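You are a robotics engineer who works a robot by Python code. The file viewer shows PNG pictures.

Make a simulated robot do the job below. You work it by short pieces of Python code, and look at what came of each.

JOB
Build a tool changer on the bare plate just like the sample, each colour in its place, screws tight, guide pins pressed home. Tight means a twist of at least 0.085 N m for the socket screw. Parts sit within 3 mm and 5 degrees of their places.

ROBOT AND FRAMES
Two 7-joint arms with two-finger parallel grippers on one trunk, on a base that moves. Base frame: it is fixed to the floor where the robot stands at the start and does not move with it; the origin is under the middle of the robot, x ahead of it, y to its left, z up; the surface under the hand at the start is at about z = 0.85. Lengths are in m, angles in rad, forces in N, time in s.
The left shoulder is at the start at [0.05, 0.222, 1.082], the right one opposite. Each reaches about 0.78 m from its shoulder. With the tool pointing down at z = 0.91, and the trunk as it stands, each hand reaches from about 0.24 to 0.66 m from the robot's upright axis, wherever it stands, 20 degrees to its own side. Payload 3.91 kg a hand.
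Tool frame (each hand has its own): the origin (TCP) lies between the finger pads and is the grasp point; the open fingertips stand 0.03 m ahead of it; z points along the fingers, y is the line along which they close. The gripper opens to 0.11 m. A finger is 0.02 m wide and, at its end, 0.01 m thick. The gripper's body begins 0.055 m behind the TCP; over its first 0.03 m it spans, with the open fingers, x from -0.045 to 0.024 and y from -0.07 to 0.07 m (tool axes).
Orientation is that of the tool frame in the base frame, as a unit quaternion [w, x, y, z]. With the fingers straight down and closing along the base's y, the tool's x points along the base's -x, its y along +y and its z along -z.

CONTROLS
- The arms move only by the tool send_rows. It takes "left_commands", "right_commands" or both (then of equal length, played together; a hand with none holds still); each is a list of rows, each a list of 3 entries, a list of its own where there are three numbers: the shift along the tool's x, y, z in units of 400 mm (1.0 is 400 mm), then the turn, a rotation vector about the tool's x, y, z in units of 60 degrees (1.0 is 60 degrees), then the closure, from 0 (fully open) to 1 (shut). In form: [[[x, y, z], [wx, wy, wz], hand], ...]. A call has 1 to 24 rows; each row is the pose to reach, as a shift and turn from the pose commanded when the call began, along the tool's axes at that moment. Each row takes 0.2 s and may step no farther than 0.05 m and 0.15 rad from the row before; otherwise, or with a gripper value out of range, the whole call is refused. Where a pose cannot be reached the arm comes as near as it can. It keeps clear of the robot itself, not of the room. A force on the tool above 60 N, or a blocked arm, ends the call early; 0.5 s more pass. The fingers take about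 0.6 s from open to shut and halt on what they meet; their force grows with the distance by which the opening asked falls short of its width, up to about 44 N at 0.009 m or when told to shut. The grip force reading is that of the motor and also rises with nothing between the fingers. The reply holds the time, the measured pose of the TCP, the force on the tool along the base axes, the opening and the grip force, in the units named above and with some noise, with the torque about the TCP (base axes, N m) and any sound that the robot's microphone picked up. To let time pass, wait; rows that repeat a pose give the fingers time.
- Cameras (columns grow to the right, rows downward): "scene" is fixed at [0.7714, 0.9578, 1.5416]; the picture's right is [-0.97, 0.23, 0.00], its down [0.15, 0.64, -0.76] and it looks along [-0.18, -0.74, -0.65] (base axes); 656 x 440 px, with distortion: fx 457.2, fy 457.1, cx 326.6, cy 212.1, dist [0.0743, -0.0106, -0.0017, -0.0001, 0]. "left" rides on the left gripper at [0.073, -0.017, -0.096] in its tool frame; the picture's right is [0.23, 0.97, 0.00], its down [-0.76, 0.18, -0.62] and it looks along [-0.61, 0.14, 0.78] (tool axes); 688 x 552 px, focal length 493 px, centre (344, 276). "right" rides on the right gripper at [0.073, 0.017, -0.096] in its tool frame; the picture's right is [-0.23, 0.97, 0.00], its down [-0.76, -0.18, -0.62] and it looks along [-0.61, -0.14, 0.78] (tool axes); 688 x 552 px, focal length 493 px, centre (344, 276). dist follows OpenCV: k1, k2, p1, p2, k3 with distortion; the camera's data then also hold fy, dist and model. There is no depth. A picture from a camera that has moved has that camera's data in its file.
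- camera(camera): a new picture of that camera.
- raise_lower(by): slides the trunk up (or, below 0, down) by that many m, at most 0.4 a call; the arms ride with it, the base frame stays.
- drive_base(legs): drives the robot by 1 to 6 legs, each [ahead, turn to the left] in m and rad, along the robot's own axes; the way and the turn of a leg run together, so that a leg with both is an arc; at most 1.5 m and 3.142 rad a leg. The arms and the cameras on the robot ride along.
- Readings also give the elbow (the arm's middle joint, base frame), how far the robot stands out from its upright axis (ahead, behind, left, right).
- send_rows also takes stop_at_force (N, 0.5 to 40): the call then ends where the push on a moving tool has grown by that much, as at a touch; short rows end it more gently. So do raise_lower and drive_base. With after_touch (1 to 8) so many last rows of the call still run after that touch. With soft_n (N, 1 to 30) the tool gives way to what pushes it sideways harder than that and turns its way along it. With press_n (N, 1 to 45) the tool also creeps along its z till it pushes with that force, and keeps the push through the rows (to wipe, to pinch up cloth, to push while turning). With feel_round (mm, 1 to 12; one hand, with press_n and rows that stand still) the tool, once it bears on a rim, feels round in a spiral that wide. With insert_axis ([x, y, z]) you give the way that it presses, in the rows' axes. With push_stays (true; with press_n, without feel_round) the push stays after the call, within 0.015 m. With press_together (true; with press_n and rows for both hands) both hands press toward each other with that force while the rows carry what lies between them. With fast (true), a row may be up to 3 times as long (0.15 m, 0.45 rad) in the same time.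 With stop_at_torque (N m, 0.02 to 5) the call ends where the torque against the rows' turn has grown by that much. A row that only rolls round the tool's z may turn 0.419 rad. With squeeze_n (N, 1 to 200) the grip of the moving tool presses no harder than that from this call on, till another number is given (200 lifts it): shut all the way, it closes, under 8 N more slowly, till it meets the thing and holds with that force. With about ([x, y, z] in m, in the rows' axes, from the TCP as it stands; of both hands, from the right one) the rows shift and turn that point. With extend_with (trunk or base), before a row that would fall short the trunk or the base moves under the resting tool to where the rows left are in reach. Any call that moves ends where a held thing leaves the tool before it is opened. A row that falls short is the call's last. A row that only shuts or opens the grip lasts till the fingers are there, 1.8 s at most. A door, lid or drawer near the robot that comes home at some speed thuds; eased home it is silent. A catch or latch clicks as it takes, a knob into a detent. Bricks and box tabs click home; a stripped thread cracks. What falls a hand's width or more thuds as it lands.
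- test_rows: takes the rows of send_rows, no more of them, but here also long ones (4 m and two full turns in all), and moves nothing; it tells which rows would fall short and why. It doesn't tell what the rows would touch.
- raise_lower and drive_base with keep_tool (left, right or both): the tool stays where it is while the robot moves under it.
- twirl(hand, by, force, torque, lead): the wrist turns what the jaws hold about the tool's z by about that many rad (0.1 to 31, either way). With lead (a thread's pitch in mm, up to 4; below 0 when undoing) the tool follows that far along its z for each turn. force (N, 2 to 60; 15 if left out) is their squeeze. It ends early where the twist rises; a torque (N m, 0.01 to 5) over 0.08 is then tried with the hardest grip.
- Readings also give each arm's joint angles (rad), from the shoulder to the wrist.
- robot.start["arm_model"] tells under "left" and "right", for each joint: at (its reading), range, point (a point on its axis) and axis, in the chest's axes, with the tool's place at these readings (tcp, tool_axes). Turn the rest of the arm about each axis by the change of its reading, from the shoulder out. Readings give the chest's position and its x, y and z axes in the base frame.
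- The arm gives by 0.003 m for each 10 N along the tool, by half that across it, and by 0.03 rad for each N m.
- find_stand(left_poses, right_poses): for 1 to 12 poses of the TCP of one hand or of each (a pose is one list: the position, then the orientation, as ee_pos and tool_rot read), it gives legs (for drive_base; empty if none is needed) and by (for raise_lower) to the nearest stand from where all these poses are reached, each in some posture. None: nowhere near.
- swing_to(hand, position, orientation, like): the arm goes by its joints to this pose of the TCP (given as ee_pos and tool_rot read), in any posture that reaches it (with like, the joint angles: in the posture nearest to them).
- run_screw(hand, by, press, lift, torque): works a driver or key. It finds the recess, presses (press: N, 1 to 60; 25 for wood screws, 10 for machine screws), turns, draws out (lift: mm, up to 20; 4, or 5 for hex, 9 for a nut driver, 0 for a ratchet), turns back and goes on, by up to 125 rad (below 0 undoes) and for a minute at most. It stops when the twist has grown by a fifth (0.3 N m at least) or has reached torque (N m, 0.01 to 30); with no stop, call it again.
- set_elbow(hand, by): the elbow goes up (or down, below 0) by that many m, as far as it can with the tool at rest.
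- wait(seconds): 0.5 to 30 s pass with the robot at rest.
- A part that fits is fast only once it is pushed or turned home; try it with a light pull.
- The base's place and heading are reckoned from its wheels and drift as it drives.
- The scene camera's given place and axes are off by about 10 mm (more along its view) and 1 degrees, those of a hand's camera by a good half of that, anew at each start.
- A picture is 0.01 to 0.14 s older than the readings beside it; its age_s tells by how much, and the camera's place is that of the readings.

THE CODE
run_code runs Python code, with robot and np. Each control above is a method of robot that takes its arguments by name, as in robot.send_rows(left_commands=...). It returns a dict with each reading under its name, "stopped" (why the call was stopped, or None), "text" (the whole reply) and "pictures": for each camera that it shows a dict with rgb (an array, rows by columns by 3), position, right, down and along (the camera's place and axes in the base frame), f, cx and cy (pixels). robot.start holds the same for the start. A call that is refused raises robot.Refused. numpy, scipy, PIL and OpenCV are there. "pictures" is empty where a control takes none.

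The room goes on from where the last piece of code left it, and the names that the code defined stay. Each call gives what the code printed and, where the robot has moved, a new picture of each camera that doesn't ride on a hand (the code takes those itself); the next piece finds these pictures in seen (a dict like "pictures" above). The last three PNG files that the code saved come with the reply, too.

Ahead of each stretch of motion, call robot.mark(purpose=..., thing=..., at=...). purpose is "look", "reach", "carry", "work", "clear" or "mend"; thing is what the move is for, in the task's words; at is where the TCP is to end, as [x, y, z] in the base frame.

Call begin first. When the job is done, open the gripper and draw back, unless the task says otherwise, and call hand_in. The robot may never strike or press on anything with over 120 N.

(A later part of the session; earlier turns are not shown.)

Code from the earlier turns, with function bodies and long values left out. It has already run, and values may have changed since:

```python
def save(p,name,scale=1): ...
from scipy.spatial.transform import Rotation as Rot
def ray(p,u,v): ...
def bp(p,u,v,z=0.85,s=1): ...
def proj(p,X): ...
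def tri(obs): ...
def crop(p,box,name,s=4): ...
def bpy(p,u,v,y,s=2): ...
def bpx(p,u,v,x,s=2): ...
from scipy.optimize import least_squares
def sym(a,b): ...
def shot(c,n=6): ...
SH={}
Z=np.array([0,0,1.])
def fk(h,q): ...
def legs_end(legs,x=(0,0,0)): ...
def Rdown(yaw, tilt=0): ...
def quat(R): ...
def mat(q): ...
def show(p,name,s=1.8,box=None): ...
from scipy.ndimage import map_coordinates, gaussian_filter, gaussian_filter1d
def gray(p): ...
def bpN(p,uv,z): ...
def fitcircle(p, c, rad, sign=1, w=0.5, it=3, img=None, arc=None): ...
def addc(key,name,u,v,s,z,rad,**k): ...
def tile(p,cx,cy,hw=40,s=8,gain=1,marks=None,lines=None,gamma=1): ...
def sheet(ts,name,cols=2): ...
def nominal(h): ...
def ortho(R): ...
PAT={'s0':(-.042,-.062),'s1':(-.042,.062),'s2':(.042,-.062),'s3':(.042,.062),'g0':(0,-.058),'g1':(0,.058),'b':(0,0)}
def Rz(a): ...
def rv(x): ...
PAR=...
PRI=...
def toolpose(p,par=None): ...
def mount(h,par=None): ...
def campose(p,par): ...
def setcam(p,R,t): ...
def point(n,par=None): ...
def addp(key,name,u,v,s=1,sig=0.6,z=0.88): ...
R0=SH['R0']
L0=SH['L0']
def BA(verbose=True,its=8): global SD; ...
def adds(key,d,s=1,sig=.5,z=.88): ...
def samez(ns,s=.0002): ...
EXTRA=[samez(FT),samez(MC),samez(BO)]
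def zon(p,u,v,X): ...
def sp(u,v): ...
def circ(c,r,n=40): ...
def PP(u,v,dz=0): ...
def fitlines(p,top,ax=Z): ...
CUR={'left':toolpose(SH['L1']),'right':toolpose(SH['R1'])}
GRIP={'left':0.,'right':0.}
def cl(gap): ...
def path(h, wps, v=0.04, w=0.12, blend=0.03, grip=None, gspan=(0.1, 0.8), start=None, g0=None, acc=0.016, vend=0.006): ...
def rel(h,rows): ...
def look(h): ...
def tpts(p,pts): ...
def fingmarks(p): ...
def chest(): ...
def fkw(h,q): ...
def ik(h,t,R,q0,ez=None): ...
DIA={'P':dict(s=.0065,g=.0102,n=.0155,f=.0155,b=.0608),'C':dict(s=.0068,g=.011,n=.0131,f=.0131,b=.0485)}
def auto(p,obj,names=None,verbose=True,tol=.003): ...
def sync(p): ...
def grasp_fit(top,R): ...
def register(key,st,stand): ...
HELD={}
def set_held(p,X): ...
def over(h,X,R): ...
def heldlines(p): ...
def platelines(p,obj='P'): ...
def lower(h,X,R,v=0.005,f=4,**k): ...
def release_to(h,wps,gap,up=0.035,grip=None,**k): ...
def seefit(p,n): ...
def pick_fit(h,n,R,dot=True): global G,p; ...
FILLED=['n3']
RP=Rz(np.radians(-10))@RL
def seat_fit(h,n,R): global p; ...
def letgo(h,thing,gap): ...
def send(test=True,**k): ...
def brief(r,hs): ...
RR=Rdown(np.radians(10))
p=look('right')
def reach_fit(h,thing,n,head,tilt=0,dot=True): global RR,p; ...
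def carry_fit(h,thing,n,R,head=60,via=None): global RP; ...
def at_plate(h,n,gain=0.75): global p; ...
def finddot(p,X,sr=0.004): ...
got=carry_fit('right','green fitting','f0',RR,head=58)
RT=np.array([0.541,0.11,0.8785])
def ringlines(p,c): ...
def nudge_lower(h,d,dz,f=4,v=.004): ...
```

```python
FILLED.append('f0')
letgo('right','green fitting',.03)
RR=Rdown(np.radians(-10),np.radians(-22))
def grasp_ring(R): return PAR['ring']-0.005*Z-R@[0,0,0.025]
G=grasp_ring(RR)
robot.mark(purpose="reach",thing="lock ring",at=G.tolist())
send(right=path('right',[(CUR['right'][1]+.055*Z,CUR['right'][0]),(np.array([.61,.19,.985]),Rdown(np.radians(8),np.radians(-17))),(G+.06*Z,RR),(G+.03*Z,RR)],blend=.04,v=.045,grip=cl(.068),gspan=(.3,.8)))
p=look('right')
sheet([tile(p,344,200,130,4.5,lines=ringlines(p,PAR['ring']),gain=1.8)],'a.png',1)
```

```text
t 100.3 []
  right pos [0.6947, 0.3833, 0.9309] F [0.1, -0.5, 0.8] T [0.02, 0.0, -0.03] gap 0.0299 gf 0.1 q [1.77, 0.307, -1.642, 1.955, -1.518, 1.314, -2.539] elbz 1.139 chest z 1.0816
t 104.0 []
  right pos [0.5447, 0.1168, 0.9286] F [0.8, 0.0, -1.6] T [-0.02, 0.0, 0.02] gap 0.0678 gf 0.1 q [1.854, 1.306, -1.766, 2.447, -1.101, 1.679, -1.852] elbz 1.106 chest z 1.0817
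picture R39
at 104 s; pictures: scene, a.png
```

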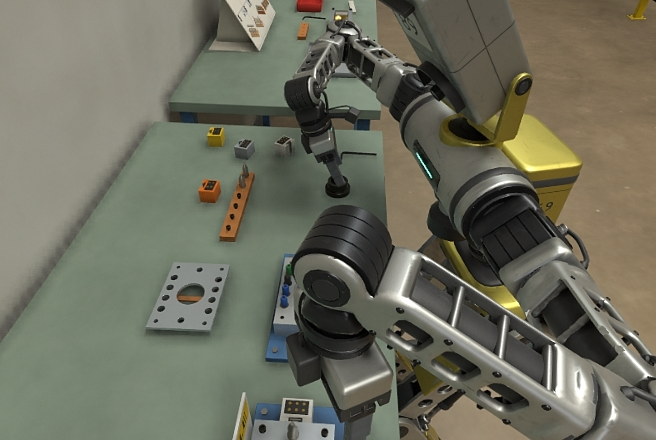

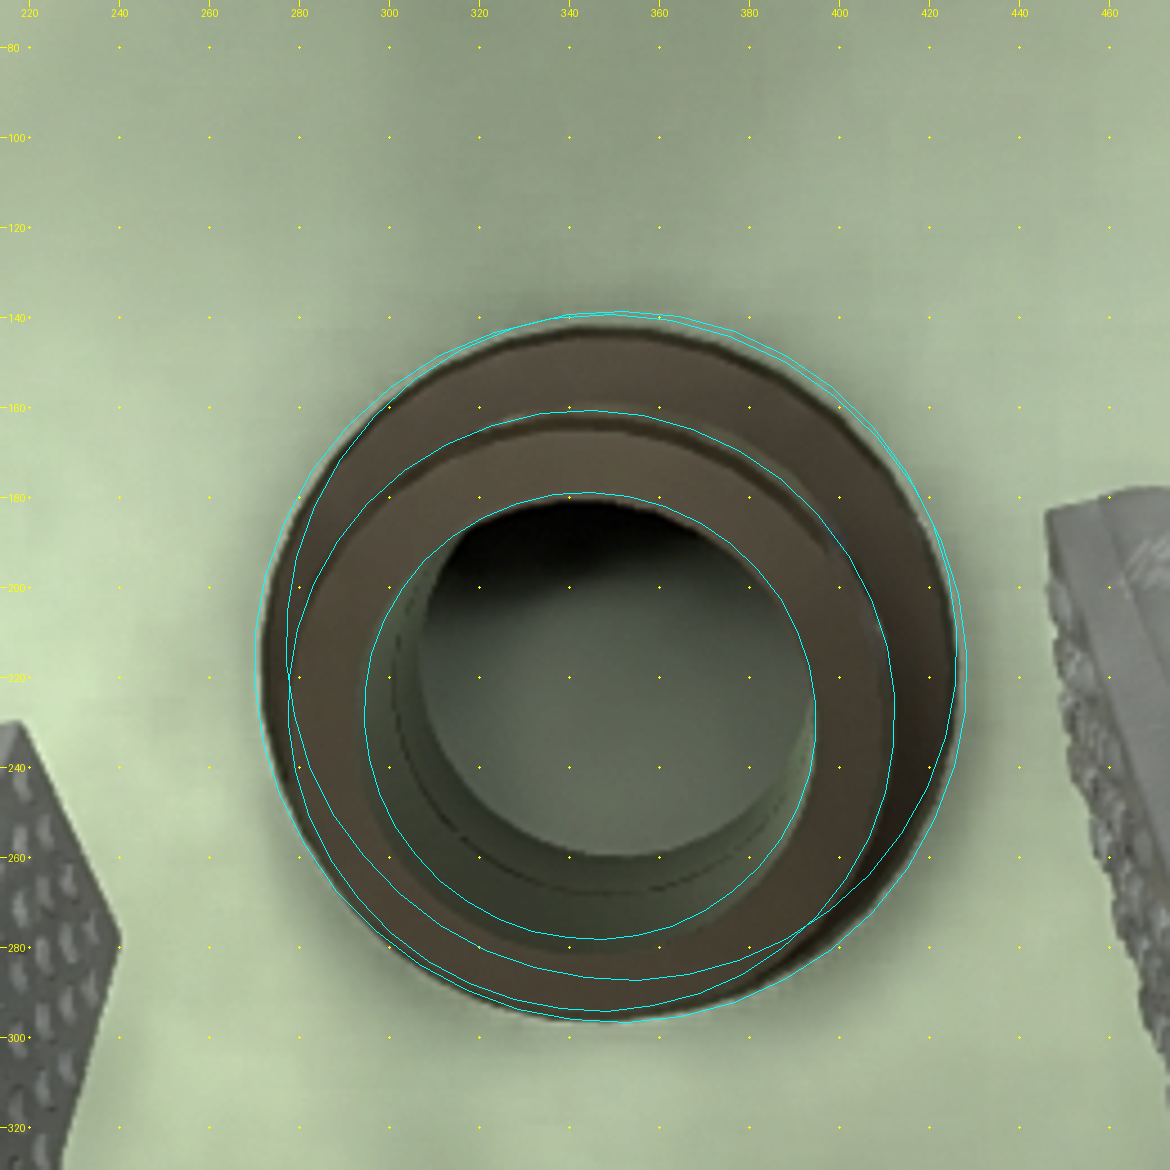

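```python
adds(p['key'],dict(ring=(344.2,231)));BA(False);sync(p);print(PAR['ring'])
ZT=PAR['g1'][2]-0.032;print('table',ZT)
print(fitcircle(p,np.r_[PAR['ring'][:2],ZT+.0115],.0297,w=.05,it=1))
G=grasp_ring(RR)
r=send(right=path('right',[(G,RR)],v=.015)+[(G,RR,1.)],squeeze_n=35)
p=look('right')
f=fitcircle(p,np.r_[PAR['ring'][:2],ZT+.0115],.0297,w=.07,it=1);print(f)
def ringlines(p,c): return [proj(p,circ(c+d*Z,r)) for d,r in ((.029,.0235),(.029,.0175),(.0115,.0297),(0,.0175))]
sheet([tile(p,344,260,130,4.5,lines=ringlines(p,f[0]-.0115*Z),gain=1.8)],'a.png',1)
```

```text
sync [0.5445 0.1169 0.9287] aim was [0.5457 0.1167 0.9288] rot diff [-0.0038 -0.0034 -0.    ]
[0.5366 0.1183 0.8805]
table 0.8507629947715242
(array([0.5369, 0.1177, 0.8623]), np.float64(0.029791138176408053), 0.07821801758891092)
t 106.1 []
  right pos [0.5462, 0.1155, 0.8989] F [0.3, 0.8, 0.4] T [0.0, -0.05, 0.03] gap 0.047 gf 35.2 q [1.77, 1.304, -1.813, 2.445, -1.215, 1.616, -1.874] elbz 1.0942 chest z 1.0816
picture R40
(array([0.5376, 0.1175, 0.8623]), np.float64(0.029651550287174745), 0.1988987648002885)
at 106 s; pictures: scene, a.png
```

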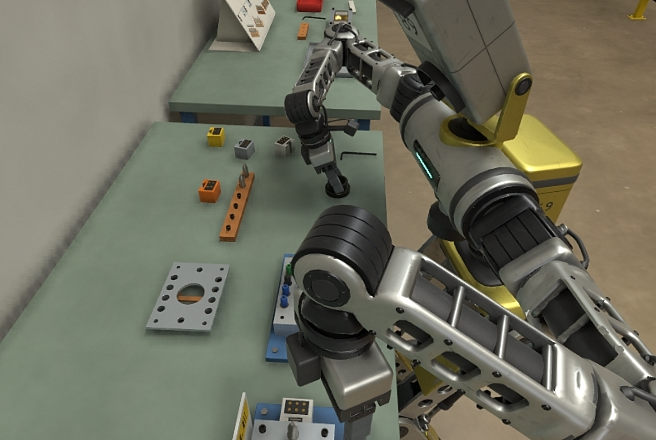

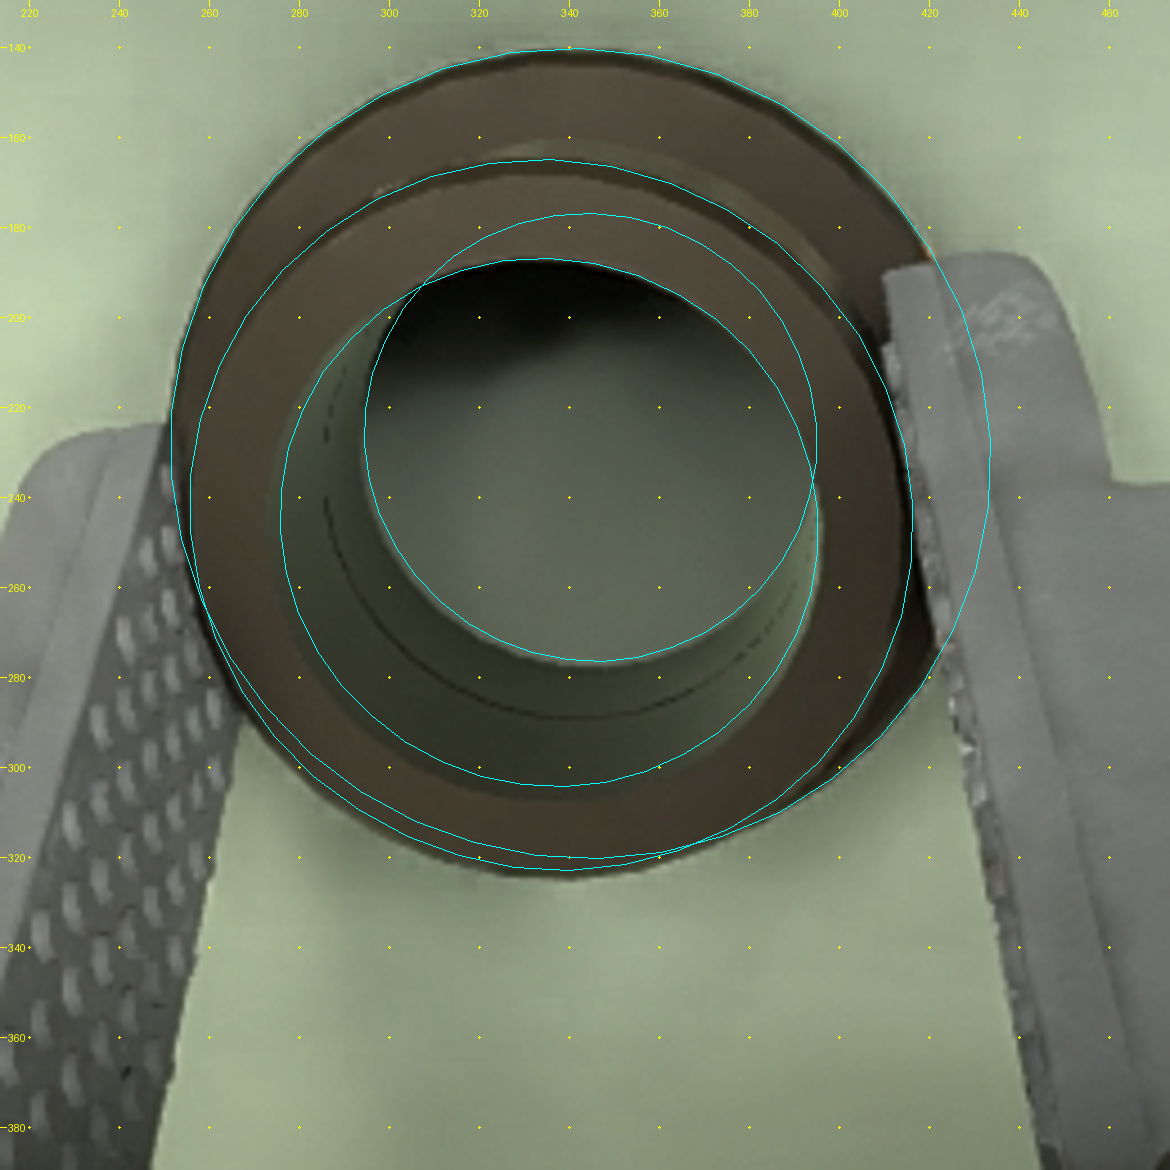

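```python
set_held(p,f[0]-.0115*Z+np.array([.0002,-.0001,0]))
RP=Rz(np.radians(5))@RR
A=over('right',point('Pb')+0.012*Z,RP)
robot.mark(purpose="carry",thing="lock ring",at=(A-0.024*Z).tolist())
send(right=path('right',[(CUR['right'][1]+[0.01,0,.095],RR),(A+[0,0,.04],RP),(A,RP)],blend=.05,v=.04))
def heldlines(p):
    R,t=toolpose(p);c=t+R@HELD[p['cam']];return [proj(p,circ(c+d*Z,r)) for d,r in ((.030,.018),(.0115,.0298),(0,.018))]
at_plate('right','b')
```

```text
held point in tool [-0.0097  0.0004  0.048 ]
t 109.4 []
  right pos [0.681, 0.4348, 0.954] F [-0.1, -0.4, -2.9] T [-0.01, -0.01, 0.0] gap 0.047 gf 35.2 q [1.824, 0.002, -1.716, 1.421, -0.915, 1.524, -1.728] elbz 1.1537 chest z 1.0812
picture R41
['s0', 's1', 'g0', 'g1']
sync [0.6818 0.4354 0.9534] aim was [0.6798 0.4361 0.9549] rot diff [ 0.0033  0.0026 -0.004 ]
offset [ 0.0018 -0.0005  0.0104]
at 109 s; pictures: scene, a.png
```

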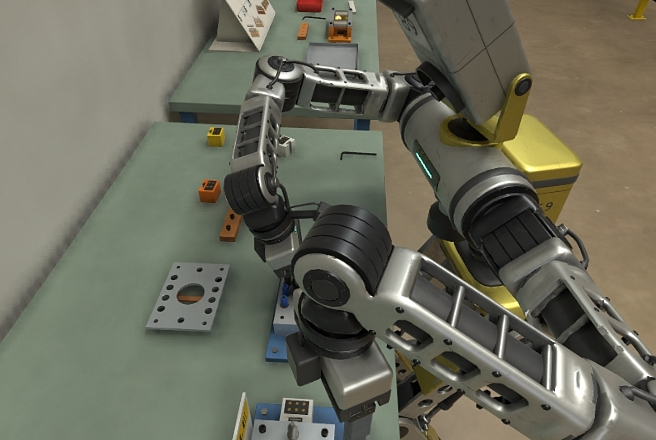

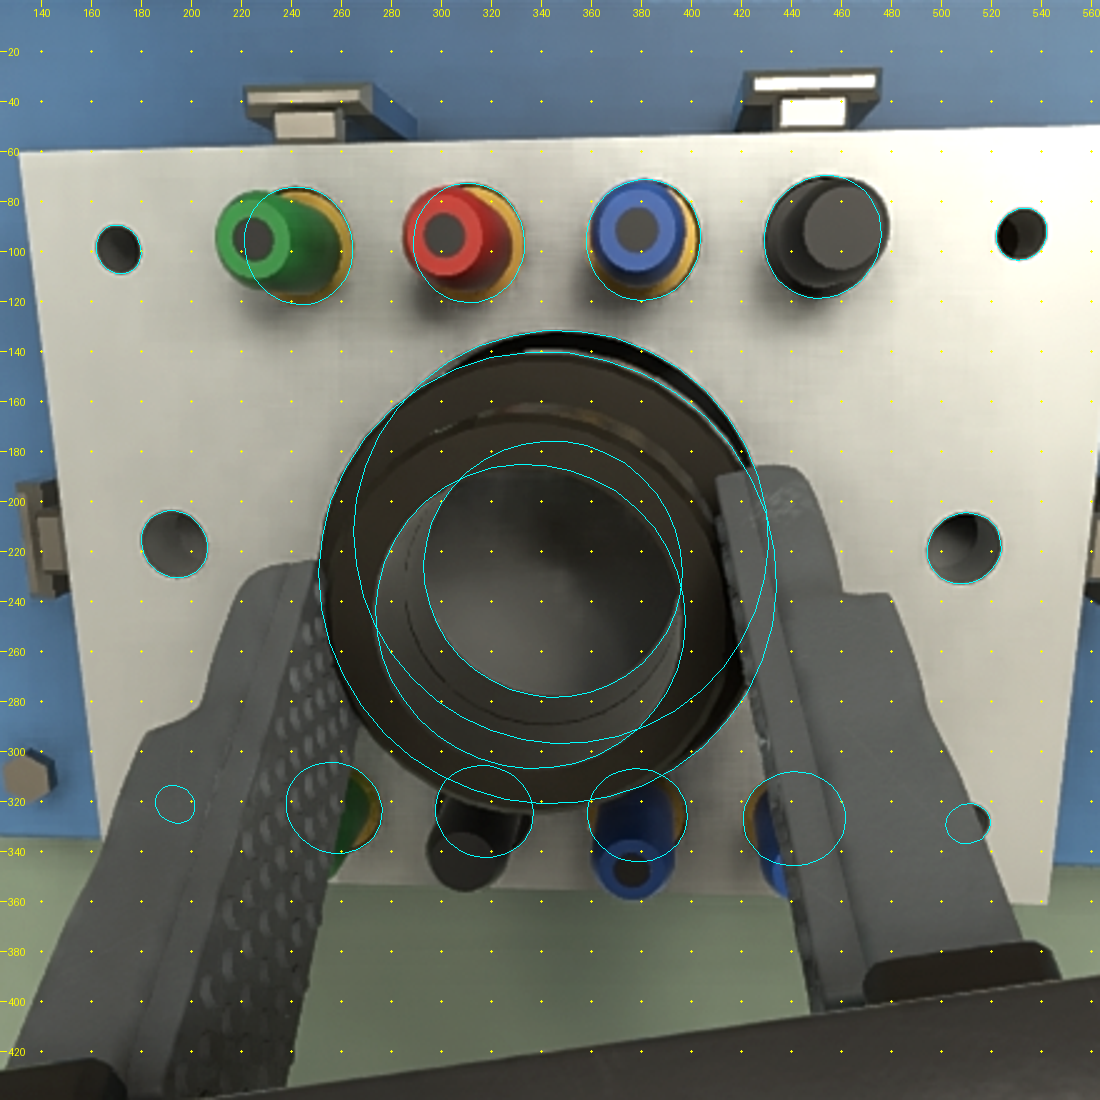

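```python
CUR['right']=(RP,p['aim'][1]+.85*(toolpose(p)[1]-p['aim'][1]))
print(seat_fit('right','b',RP))
```

```text
t 111.1 []
  right pos [0.6783, 0.4368, 0.9325] F [-1.1, -0.2, -2.1] T [0.01, -0.05, -0.04] gap 0.047 gf 35.4 q [1.789, -0.002, -1.74, 1.438, -0.946, 1.485, -1.724] elbz 1.1443 chest z 1.0812
target [0.6798 0.4361 0.9312]
picture R42
['s0', 's1', 'g0', 'g1']
sync [0.679  0.4365 0.9321] aim was [0.6798 0.4361 0.9312] rot diff [ 0.002   0.0021 -0.0028]
offset [-0.0009  0.0005 -0.0111]
True
at 111 s; pictures: scene, a.png
```

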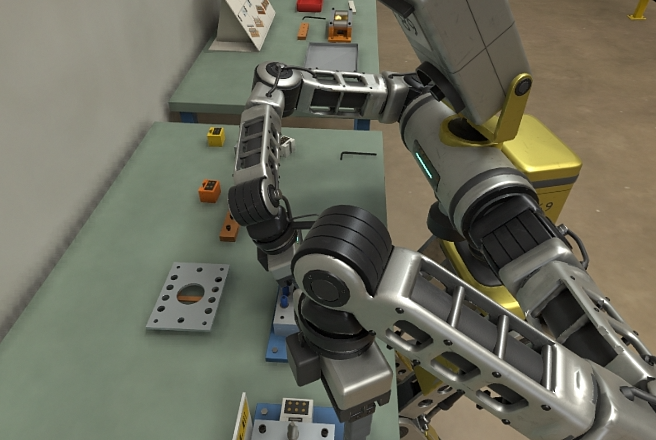

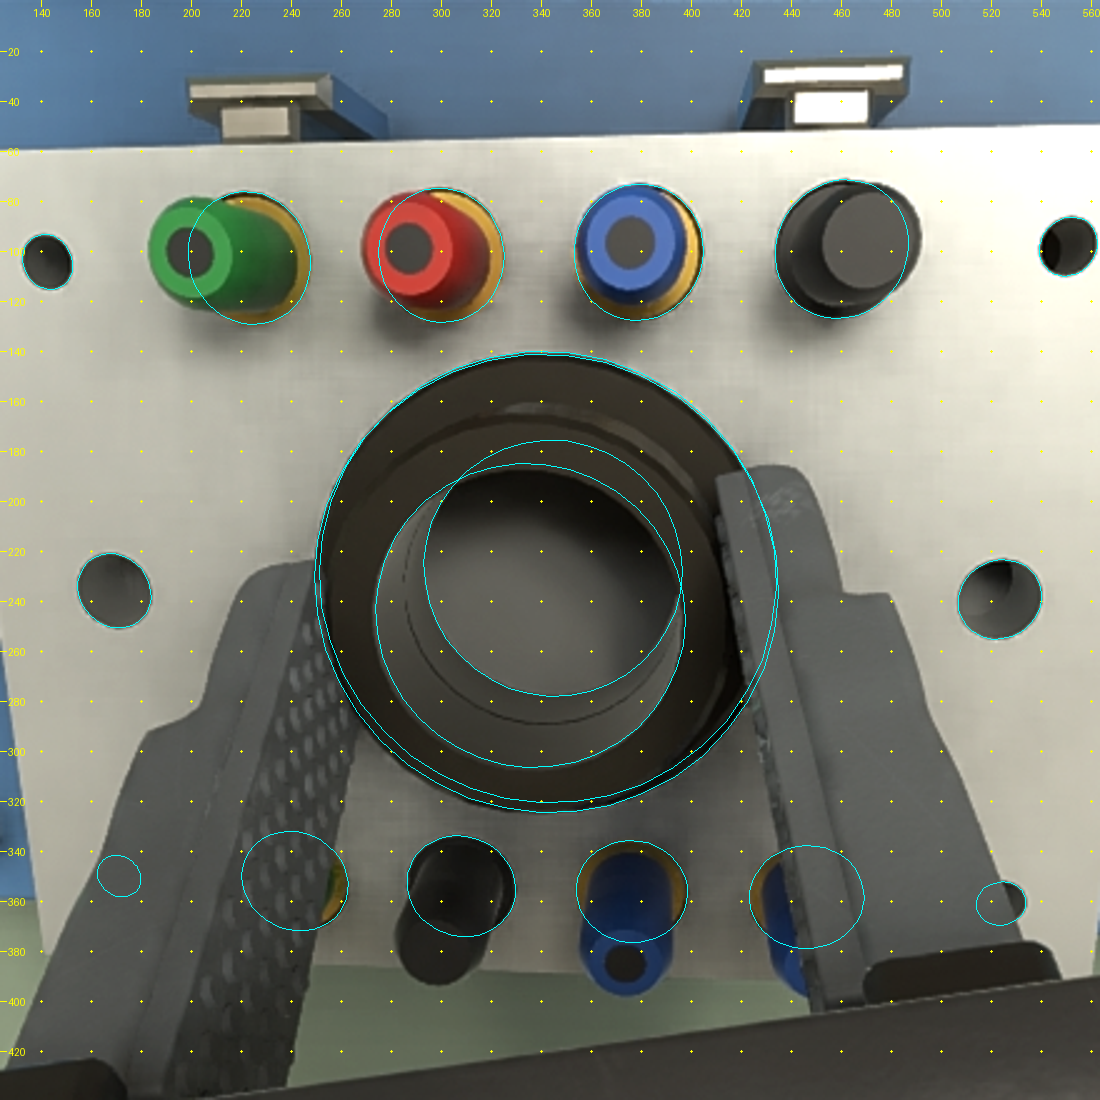

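```python
for n in ['n0','n1','n2','f0','f2','f3']:
    PAR['T'+n]=point('P'+n)+0.02*Z;PRI['T'+n]=(PAR['T'+n].copy(),[.002,.002,.002])
    EXTRA.append(((lambda par,n=n:(par['T'+n]-point('P'+n,par)-0.02*Z)/[.0006,.0006,.0002]),{'T'+n,'P'}))
import io,contextlib
def seetops(p,ns=('n0','n1','n2','f0','f2','f3'),sr=.002):
    got=[]
    for n in ns:
        u,v=proj(p,PAR['T'+n])[0]
        if not(15<u<672 and 15<v<420): continue
        try:
            with contextlib.redirect_stdout(io.StringIO()): X=finddot(p,PAR['T'+n],sr)
            addp(p['key'],'T'+n,*proj(p,X)[0],1,.4);got.append((n,np.round((X-PAR['T'+n])[:2]*1e3,1).tolist()))
        except (AssertionError,TypeError): pass
    print('tops',got);return got
for k in ['R41','R42']: seetops(SH[k])
for k in ['R20','R21']: seetops(SH[k],['f3'])
letgo('right','lock ring',.066)
BA(False)
def CP(u,v,dz=0): return PAR['C'][:3]+Rz(PAR['C'][3])@[u,v,dz]
for k,uv in [('L2',(186/1.6,53/1.6)),('L2',(78/1.6,286/1.6)),('R1',(908/2-.25,254/2-.25)),('R1',(871/2-.25,490/2-.25)),('R1',(1293/2-.25,266/2-.25))]:
    print(Rz(-PAR['C'][3])@(bp(SH[k],*uv,PAR['C'][2])-PAR['C'][:3]))
print(PAR['C'],SD['C'])
DIA['C']=dict(s=.0071,g=.0112,n=.0132,f=.0132,b=.049)
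RR=Rdown(PAR['C'][3])
G=CP(0,-(0.075+0.0224)/2,0.025)
robot.mark(purpose="reach",thing="cover",at=G.tolist())
send(right=path('right',[(CUR['right'][1]+.05*Z,CUR['right'][0]),(G+.075*Z,RR),(G+.022*Z,RR)],blend=.035,v=.045,grip=cl(.068),gspan=(.3,.8)))
p=look('right');auto(p,'C');BA(False);sync(p)
sheet([tile(p,344,276,344,1.8,lines=platelines(p,'C'),gain=1.1)],'a.png',1)
```

```text
tops [('n0', [0.4, -0.1]), ('n1', [0.3, -0.0]), ('n2', [-0.0, -0.4]), ('f2', [0.0, -0.3])]
tops [('n0', [0.4, -0.1]), ('n1', [0.3, -0.0]), ('n2', [-0.0, -0.4]), ('f2', [0.1, -0.3])]
tops [('f3', [-0.2, -0.1])]
tops [('f3', [-0.1, -0.1])]
t 111.6 []
  right pos [0.6783, 0.4369, 0.9326] F [0.4, 0.3, 0.5] T [-0.02, 0.0, 0.01] gap 0.0658 gf 0.1 q [1.789, -0.002, -1.738, 1.438, -0.946, 1.485, -1.724] elbz 1.1443 chest z 1.0812
[-0.0571  0.0766  0.    ]
[0.0551 0.0545 0.    ]
[-0.0555 -0.0757  0.    ]
[ 0.0549 -0.0745  0.    ]
[-0.0549  0.0747  0.    ]
[ 0.8811  0.3734  0.867  -0.2943] [0.0003 0.0002 0.0005 0.001 ]
t 113.8 []
  right pos [0.8675, 0.3263, 0.9136] F [0.8, 0.6, 0.2] T [-0.01, -0.01, -0.02] gap 0.0691 gf 0.0 q [1.799, 0.117, -1.901, 1.108, -1.232, 1.414, -1.958] elbz 1.1421 chest z 1.0817
picture R43
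auto C [('s0', [0.8, 0.4], 7.2), ('s2', [0.6, 0.4], 7.1), ('s3', [0.4, -0.0], 7.1), ('g0', [0.6, 0.4], 11.3), ('b', [0.5, 0.2], 49.2), ('n0', [0.8, 0.3], 13.3), ('f0', [0.6, 0.3], 13.3), ('n1', [0.7, 0.2], 13.3), ('f3', [0.4, 0.1], 13.2)]
sync [0.8666 0.3266 0.9137] aim was [0.867  0.3268 0.914 ] rot diff [-0.0041 -0.0009  0.0015]
at 114 s; pictures: scene, a.png
```

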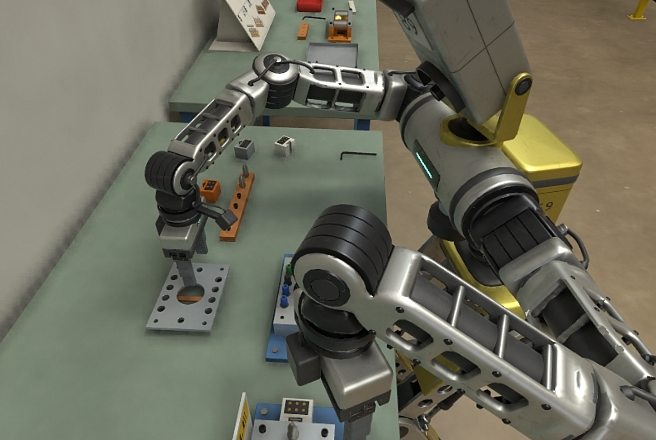

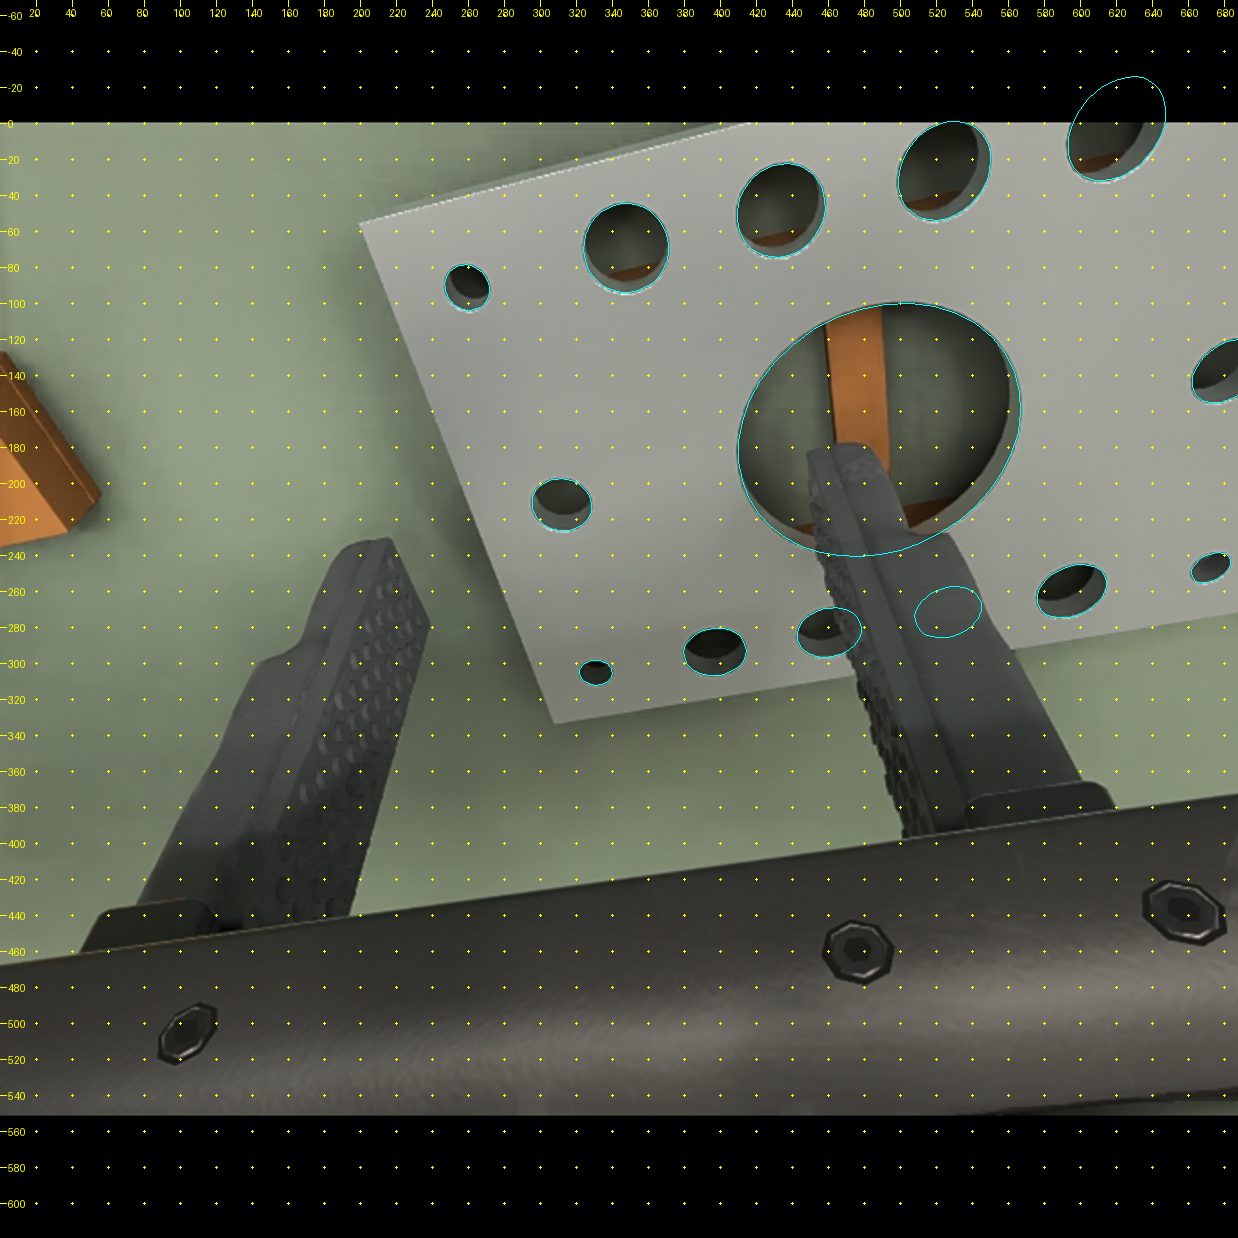

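```python
G=CP(0,-(0.075+0.0224)/2,0.0245)
r=send(right=path('right',[(G,RR)],v=.012)+[(G,RR,1.)],squeeze_n=44)
p=look('right')
def cover_pose(p,Rw,tw):
    O=[]
    for n in PAT:
        X=tw+Rw@np.r_[PAT[n],0];d=DIA['C'][n[0]];uv=proj(p,circ(X,d/2))
        if n!='b' and (uv.min()<2 or uv[:,0].max()>685 or uv[:,1].max()>440): continue
        f=fitcircle(p,X,d/2,w=min(.6,.002/(d/2)),it=3 if n!='b' else 1)
        if f is None or f[2]>0.09 or abs(f[1]*2-d)>0.0006: continue
        O.append((n,proj(p,f[0])[0]))
    M=np.array([np.r_[PAT[n],0] for n,_ in O]);uv=np.array([x for _,x in O])
    s=least_squares(lambda x:(proj(p,M@(rv(x[3:])@Rw).T+tw+x[:3])-uv).ravel(),np.zeros(6),loss='soft_l1',f_scale=.3)
    Rw,tw=rv(s.x[3:])@Rw,tw+s.x[:3];R,t=toolpose(p)
    print([n for n,_ in O],'rms',np.sqrt(np.mean(s.fun**2)).round(2),'shift',s.x,'in tool',R.T@(tw-t),Rot.from_matrix(np.diag([-1,1,-1])@R.T@Rw).as_rotvec())
    return R.T@Rw,R.T@(tw-t)
HC=cover_pose(p,Rz(PAR['C'][3]),PAR['C'][:3])
show(p,'a.png',1.8)
```

```text
t 115.7 []
  right pos [0.8676, 0.3283, 0.8915] F [-0.2, 0.0, -0.2] T [0.08, -0.09, -0.01] gap 0.0495 gf 44.5 q [1.761, 0.108, -1.915, 1.105, -1.255, 1.381, -1.953] elbz 1.1317 chest z 1.0816
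picture R44
['s0', 's2', 'g0', 'n0', 'f0', 'n1', 'n2', 'f2', 'f3'] rms 0.04 shift [ 0.0007  0.0021 -0.0003 -0.0007 -0.0013  0.0011] in tool [-0.0005  0.0499  0.0245] [ 0.0062  0.0015 -0.0009]
at 116 s; pictures: scene, a.png
```

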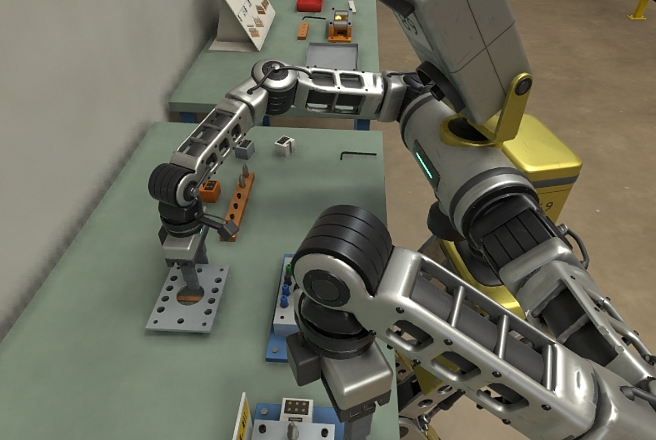

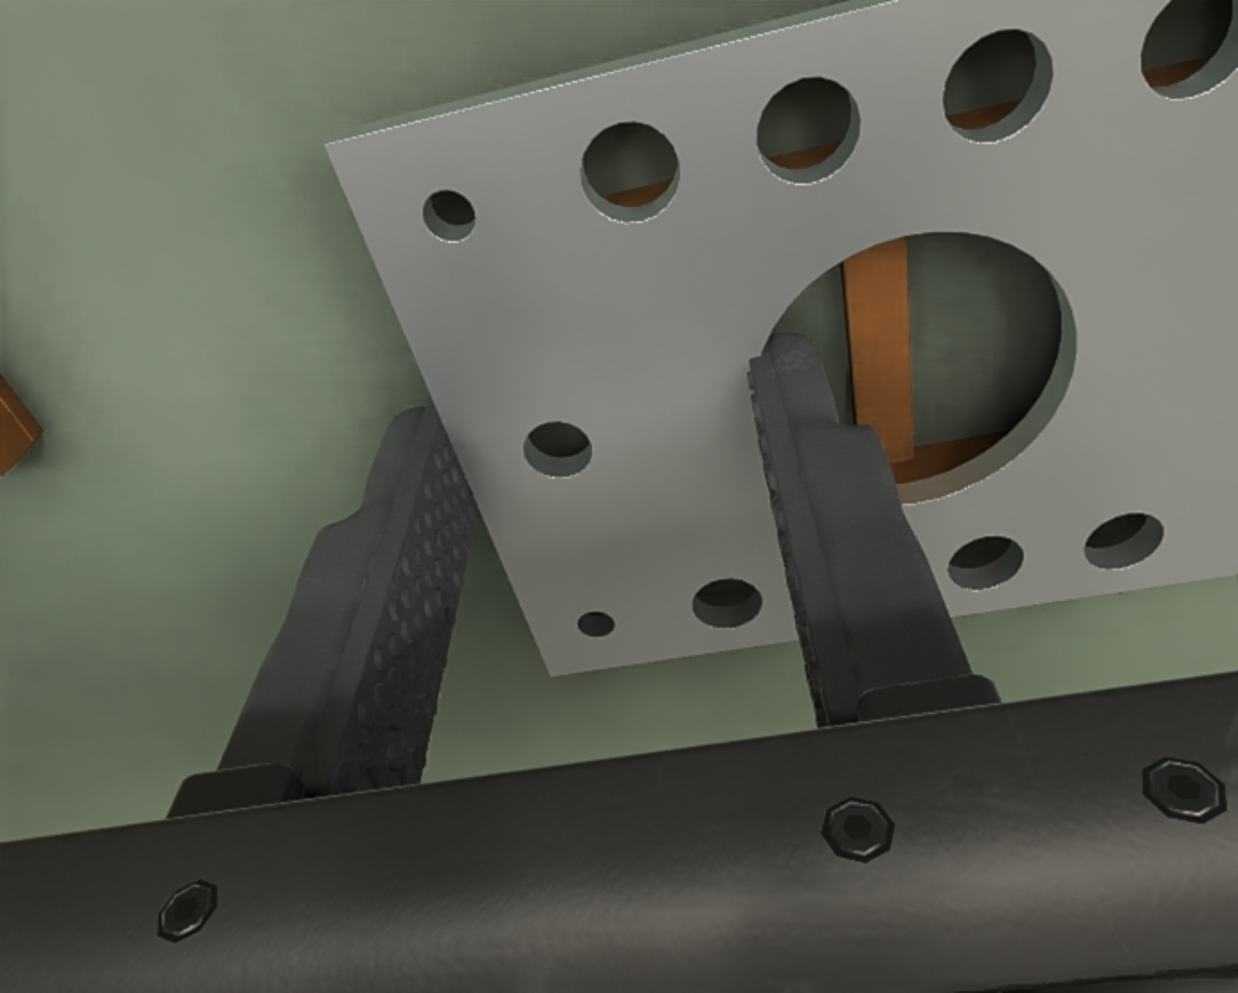

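```python
robot.mark(purpose="carry",thing="cover",at=(PP(0,-.05,.0485)).tolist())
send(right=path('right',[(CUR['right'][1]+.018*Z,RR)],v=.01))
p=look('right');R,t=toolpose(p)
HC=cover_pose(p,R@HC[0],t+R@HC[1])
show(p,'a.png',1.4)
```

```text
t 116.5 []
  right pos [0.8672, 0.3276, 0.9093] F [0.1, -0.8, -1.6] T [-0.1, 0.01, 0.02] gap 0.0495 gf 43.9 q [1.789, 0.117, -1.897, 1.11, -1.241, 1.41, -1.955] elbz 1.1394 chest z 1.0816
picture R45
['s0', 's2', 'g0', 'n0', 'f0', 'n1', 'n2', 'f2', 'f3'] rms 0.04 shift [-0.      0.      0.     -0.0001  0.0006 -0.0001] in tool [-0.0005  0.0499  0.0245] [ 0.0059  0.002  -0.001 ]
at 116 s; pictures: scene, a.png
```

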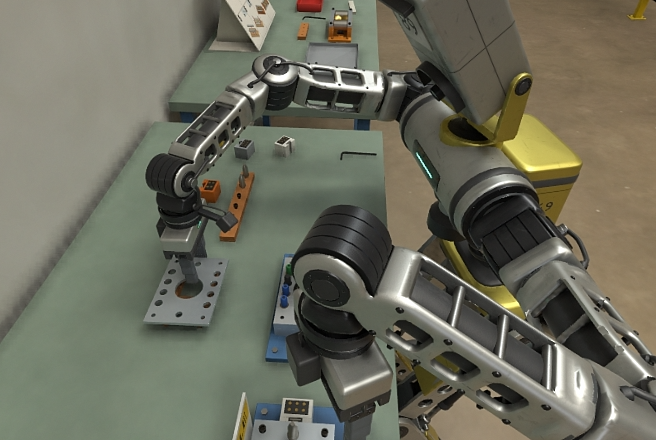

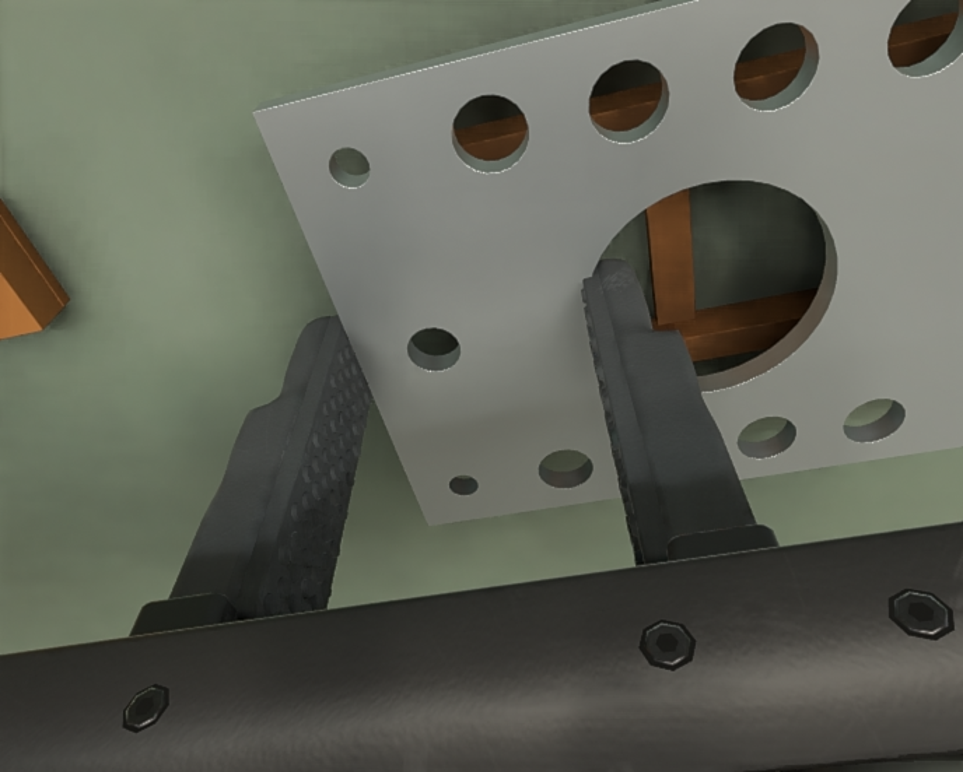

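```python
RP=Rdown(PAR['P'][3])
A=PAR['P'][:3]+.032*Z-RP@HC[1]
send(right=path('right',[(np.r_[CUR['right'][1][:2],.975],RR),(np.r_[A[:2],.975],RP),(A,RP)],blend=.035,v=.028,acc=.01))
def cover_check():
    global p,HC
    p=look('right');seetops(p,['n0','n1','n2'],.003);BA(False);R,t=toolpose(p)
    HC=cover_pose(p,R@HC[0],t+R@HC[1])
    print('offset',t+R@HC[1]-PAR['P'][:3],'rot',Rot.from_matrix(R@HC[0]@Rz(-PAR['P'][3])).as_rotvec(),'ee rot',Rot.from_matrix(p['ee'][0]@HC[0]@Rz(-PAR['P'][3])).as_rotvec())
    sheet([tile(p,344,276,344,1.9,marks=proj(p,np.array([PAR[n] for n in ['Tn0','Tn1','Tn2','bolt2','Tf0','Tf2','Tf3']])),lines=[proj(p,circ(point('Pb')+.018*Z,r)) for r in (.018,.024)],gain=1.2)],'a.png',1)
cover_check()
```

```text
t 119.4 []
  right pos [0.6557, 0.3894, 0.9515] F [0.1, 0.4, -1.5] T [-0.07, 0.0, 0.0] gap 0.0495 gf 44.2 q [2.037, 0.143, -1.794, 1.899, -1.168, 1.3, -1.239] elbz 1.2125 chest z 1.0826
picture R46
tops [('n0', [-0.0, -0.9]), ('n1', [-0.1, -1.0]), ('n2', [-0.0, -1.0])]
['s0', 'g0', 'b', 'n0', 'f0', 'n1', 'n2', 'f2', 'f3'] rms 0.1 shift [-0.      0.      0.     -0.0002  0.0002  0.0001] in tool [-0.0004  0.0499  0.0244] [ 0.0057  0.0022 -0.001 ]
offset [-0.0005  0.0003  0.0314] rot [0.0001 0.0014 0.0015] ee rot [0.0044 0.0027 0.0003]
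at 119 s; pictures: scene, a.png
```

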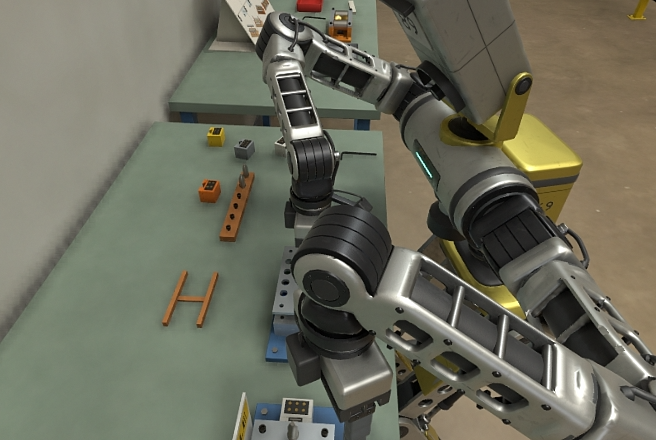

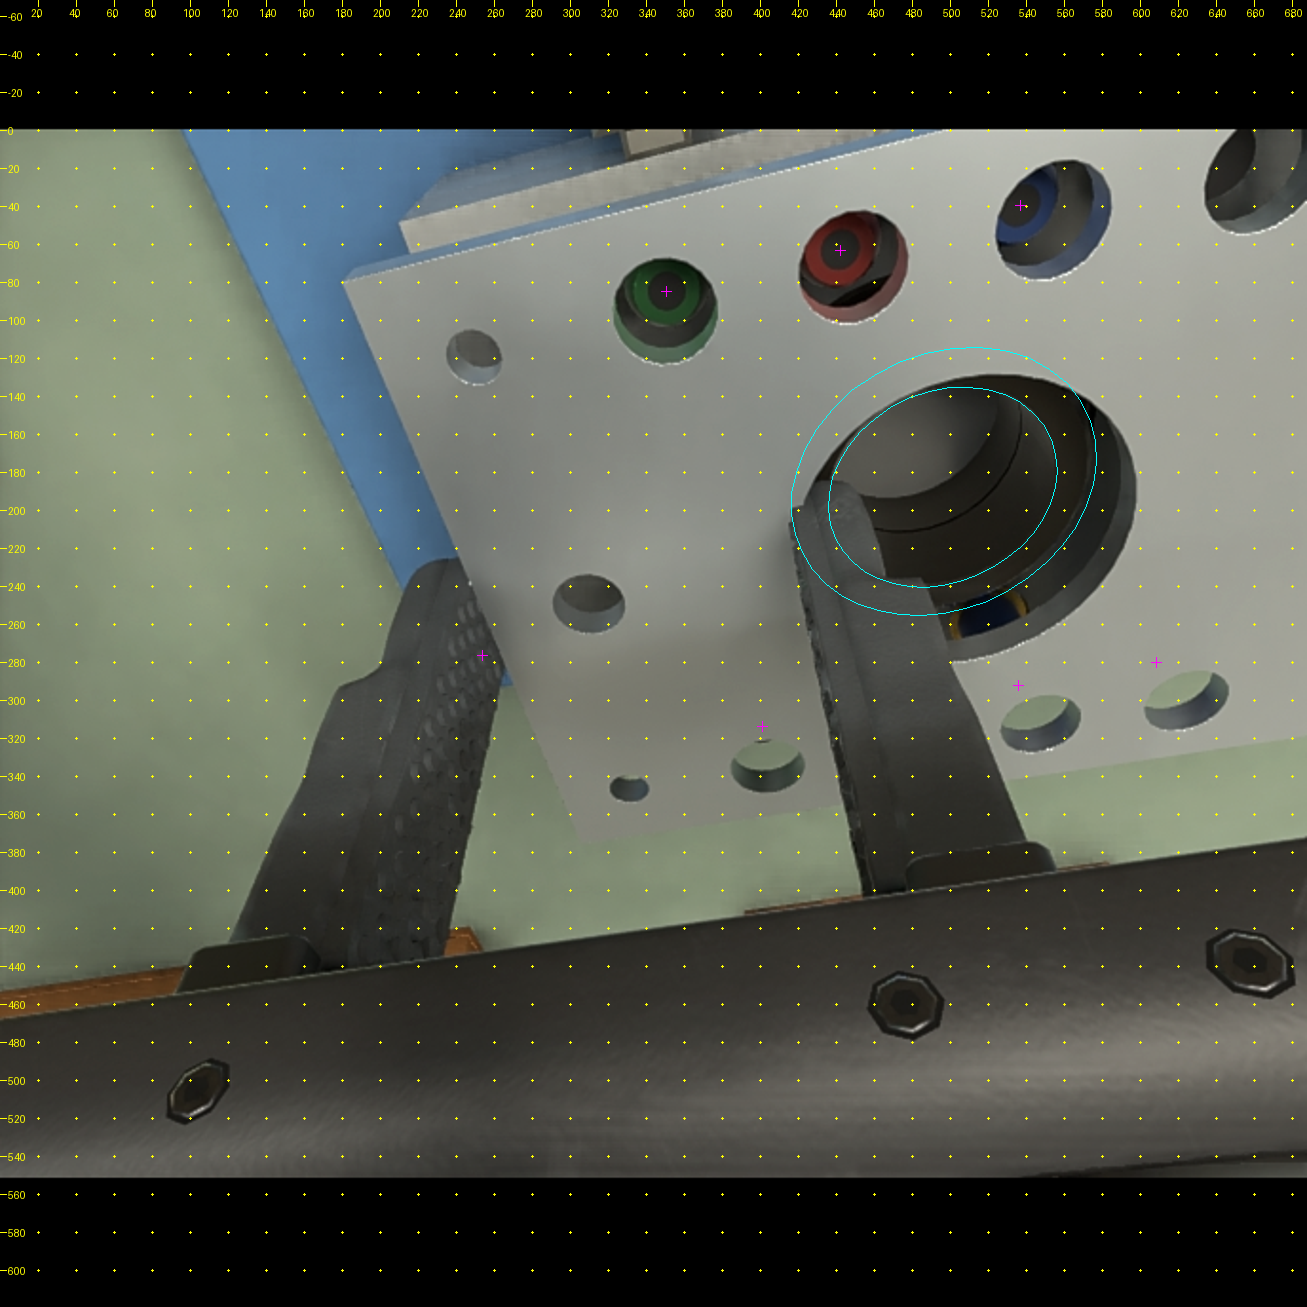

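```python
nudge_lower('right',np.array([.0002,-.0002,0]),.0095,f=3,v=.002)
cover_check()
```

```text
t 120.8 []
  right pos [0.6558, 0.3897, 0.9454] F [0.0, -0.7, 0.4] T [-0.01, 0.03, -0.03] gap 0.0495 gf 43.8 q [2.025, 0.141, -1.806, 1.906, -1.185, 1.285, -1.232] elbz 1.2069 chest z 1.0827
picture R47
tops [('n0', [0.0, -0.3]), ('n1', [0.1, -0.2]), ('n2', [0.0, -0.2])]
['s0', 'g0', 'n0', 'f0', 'n1', 'n2', 'f2', 'f3'] rms 0.11 shift [ 0.      0.      0.     -0.0006 -0.001  -0.0001] in tool [-0.0004  0.0499  0.0244] [ 0.0054  0.0011 -0.0011]
offset [-0.0003 -0.0001  0.0243] rot [ 0.0033 -0.0004  0.0011] ee rot [ 0.0055 -0.0005  0.0002]
at 121 s; pictures: scene, a.png
```

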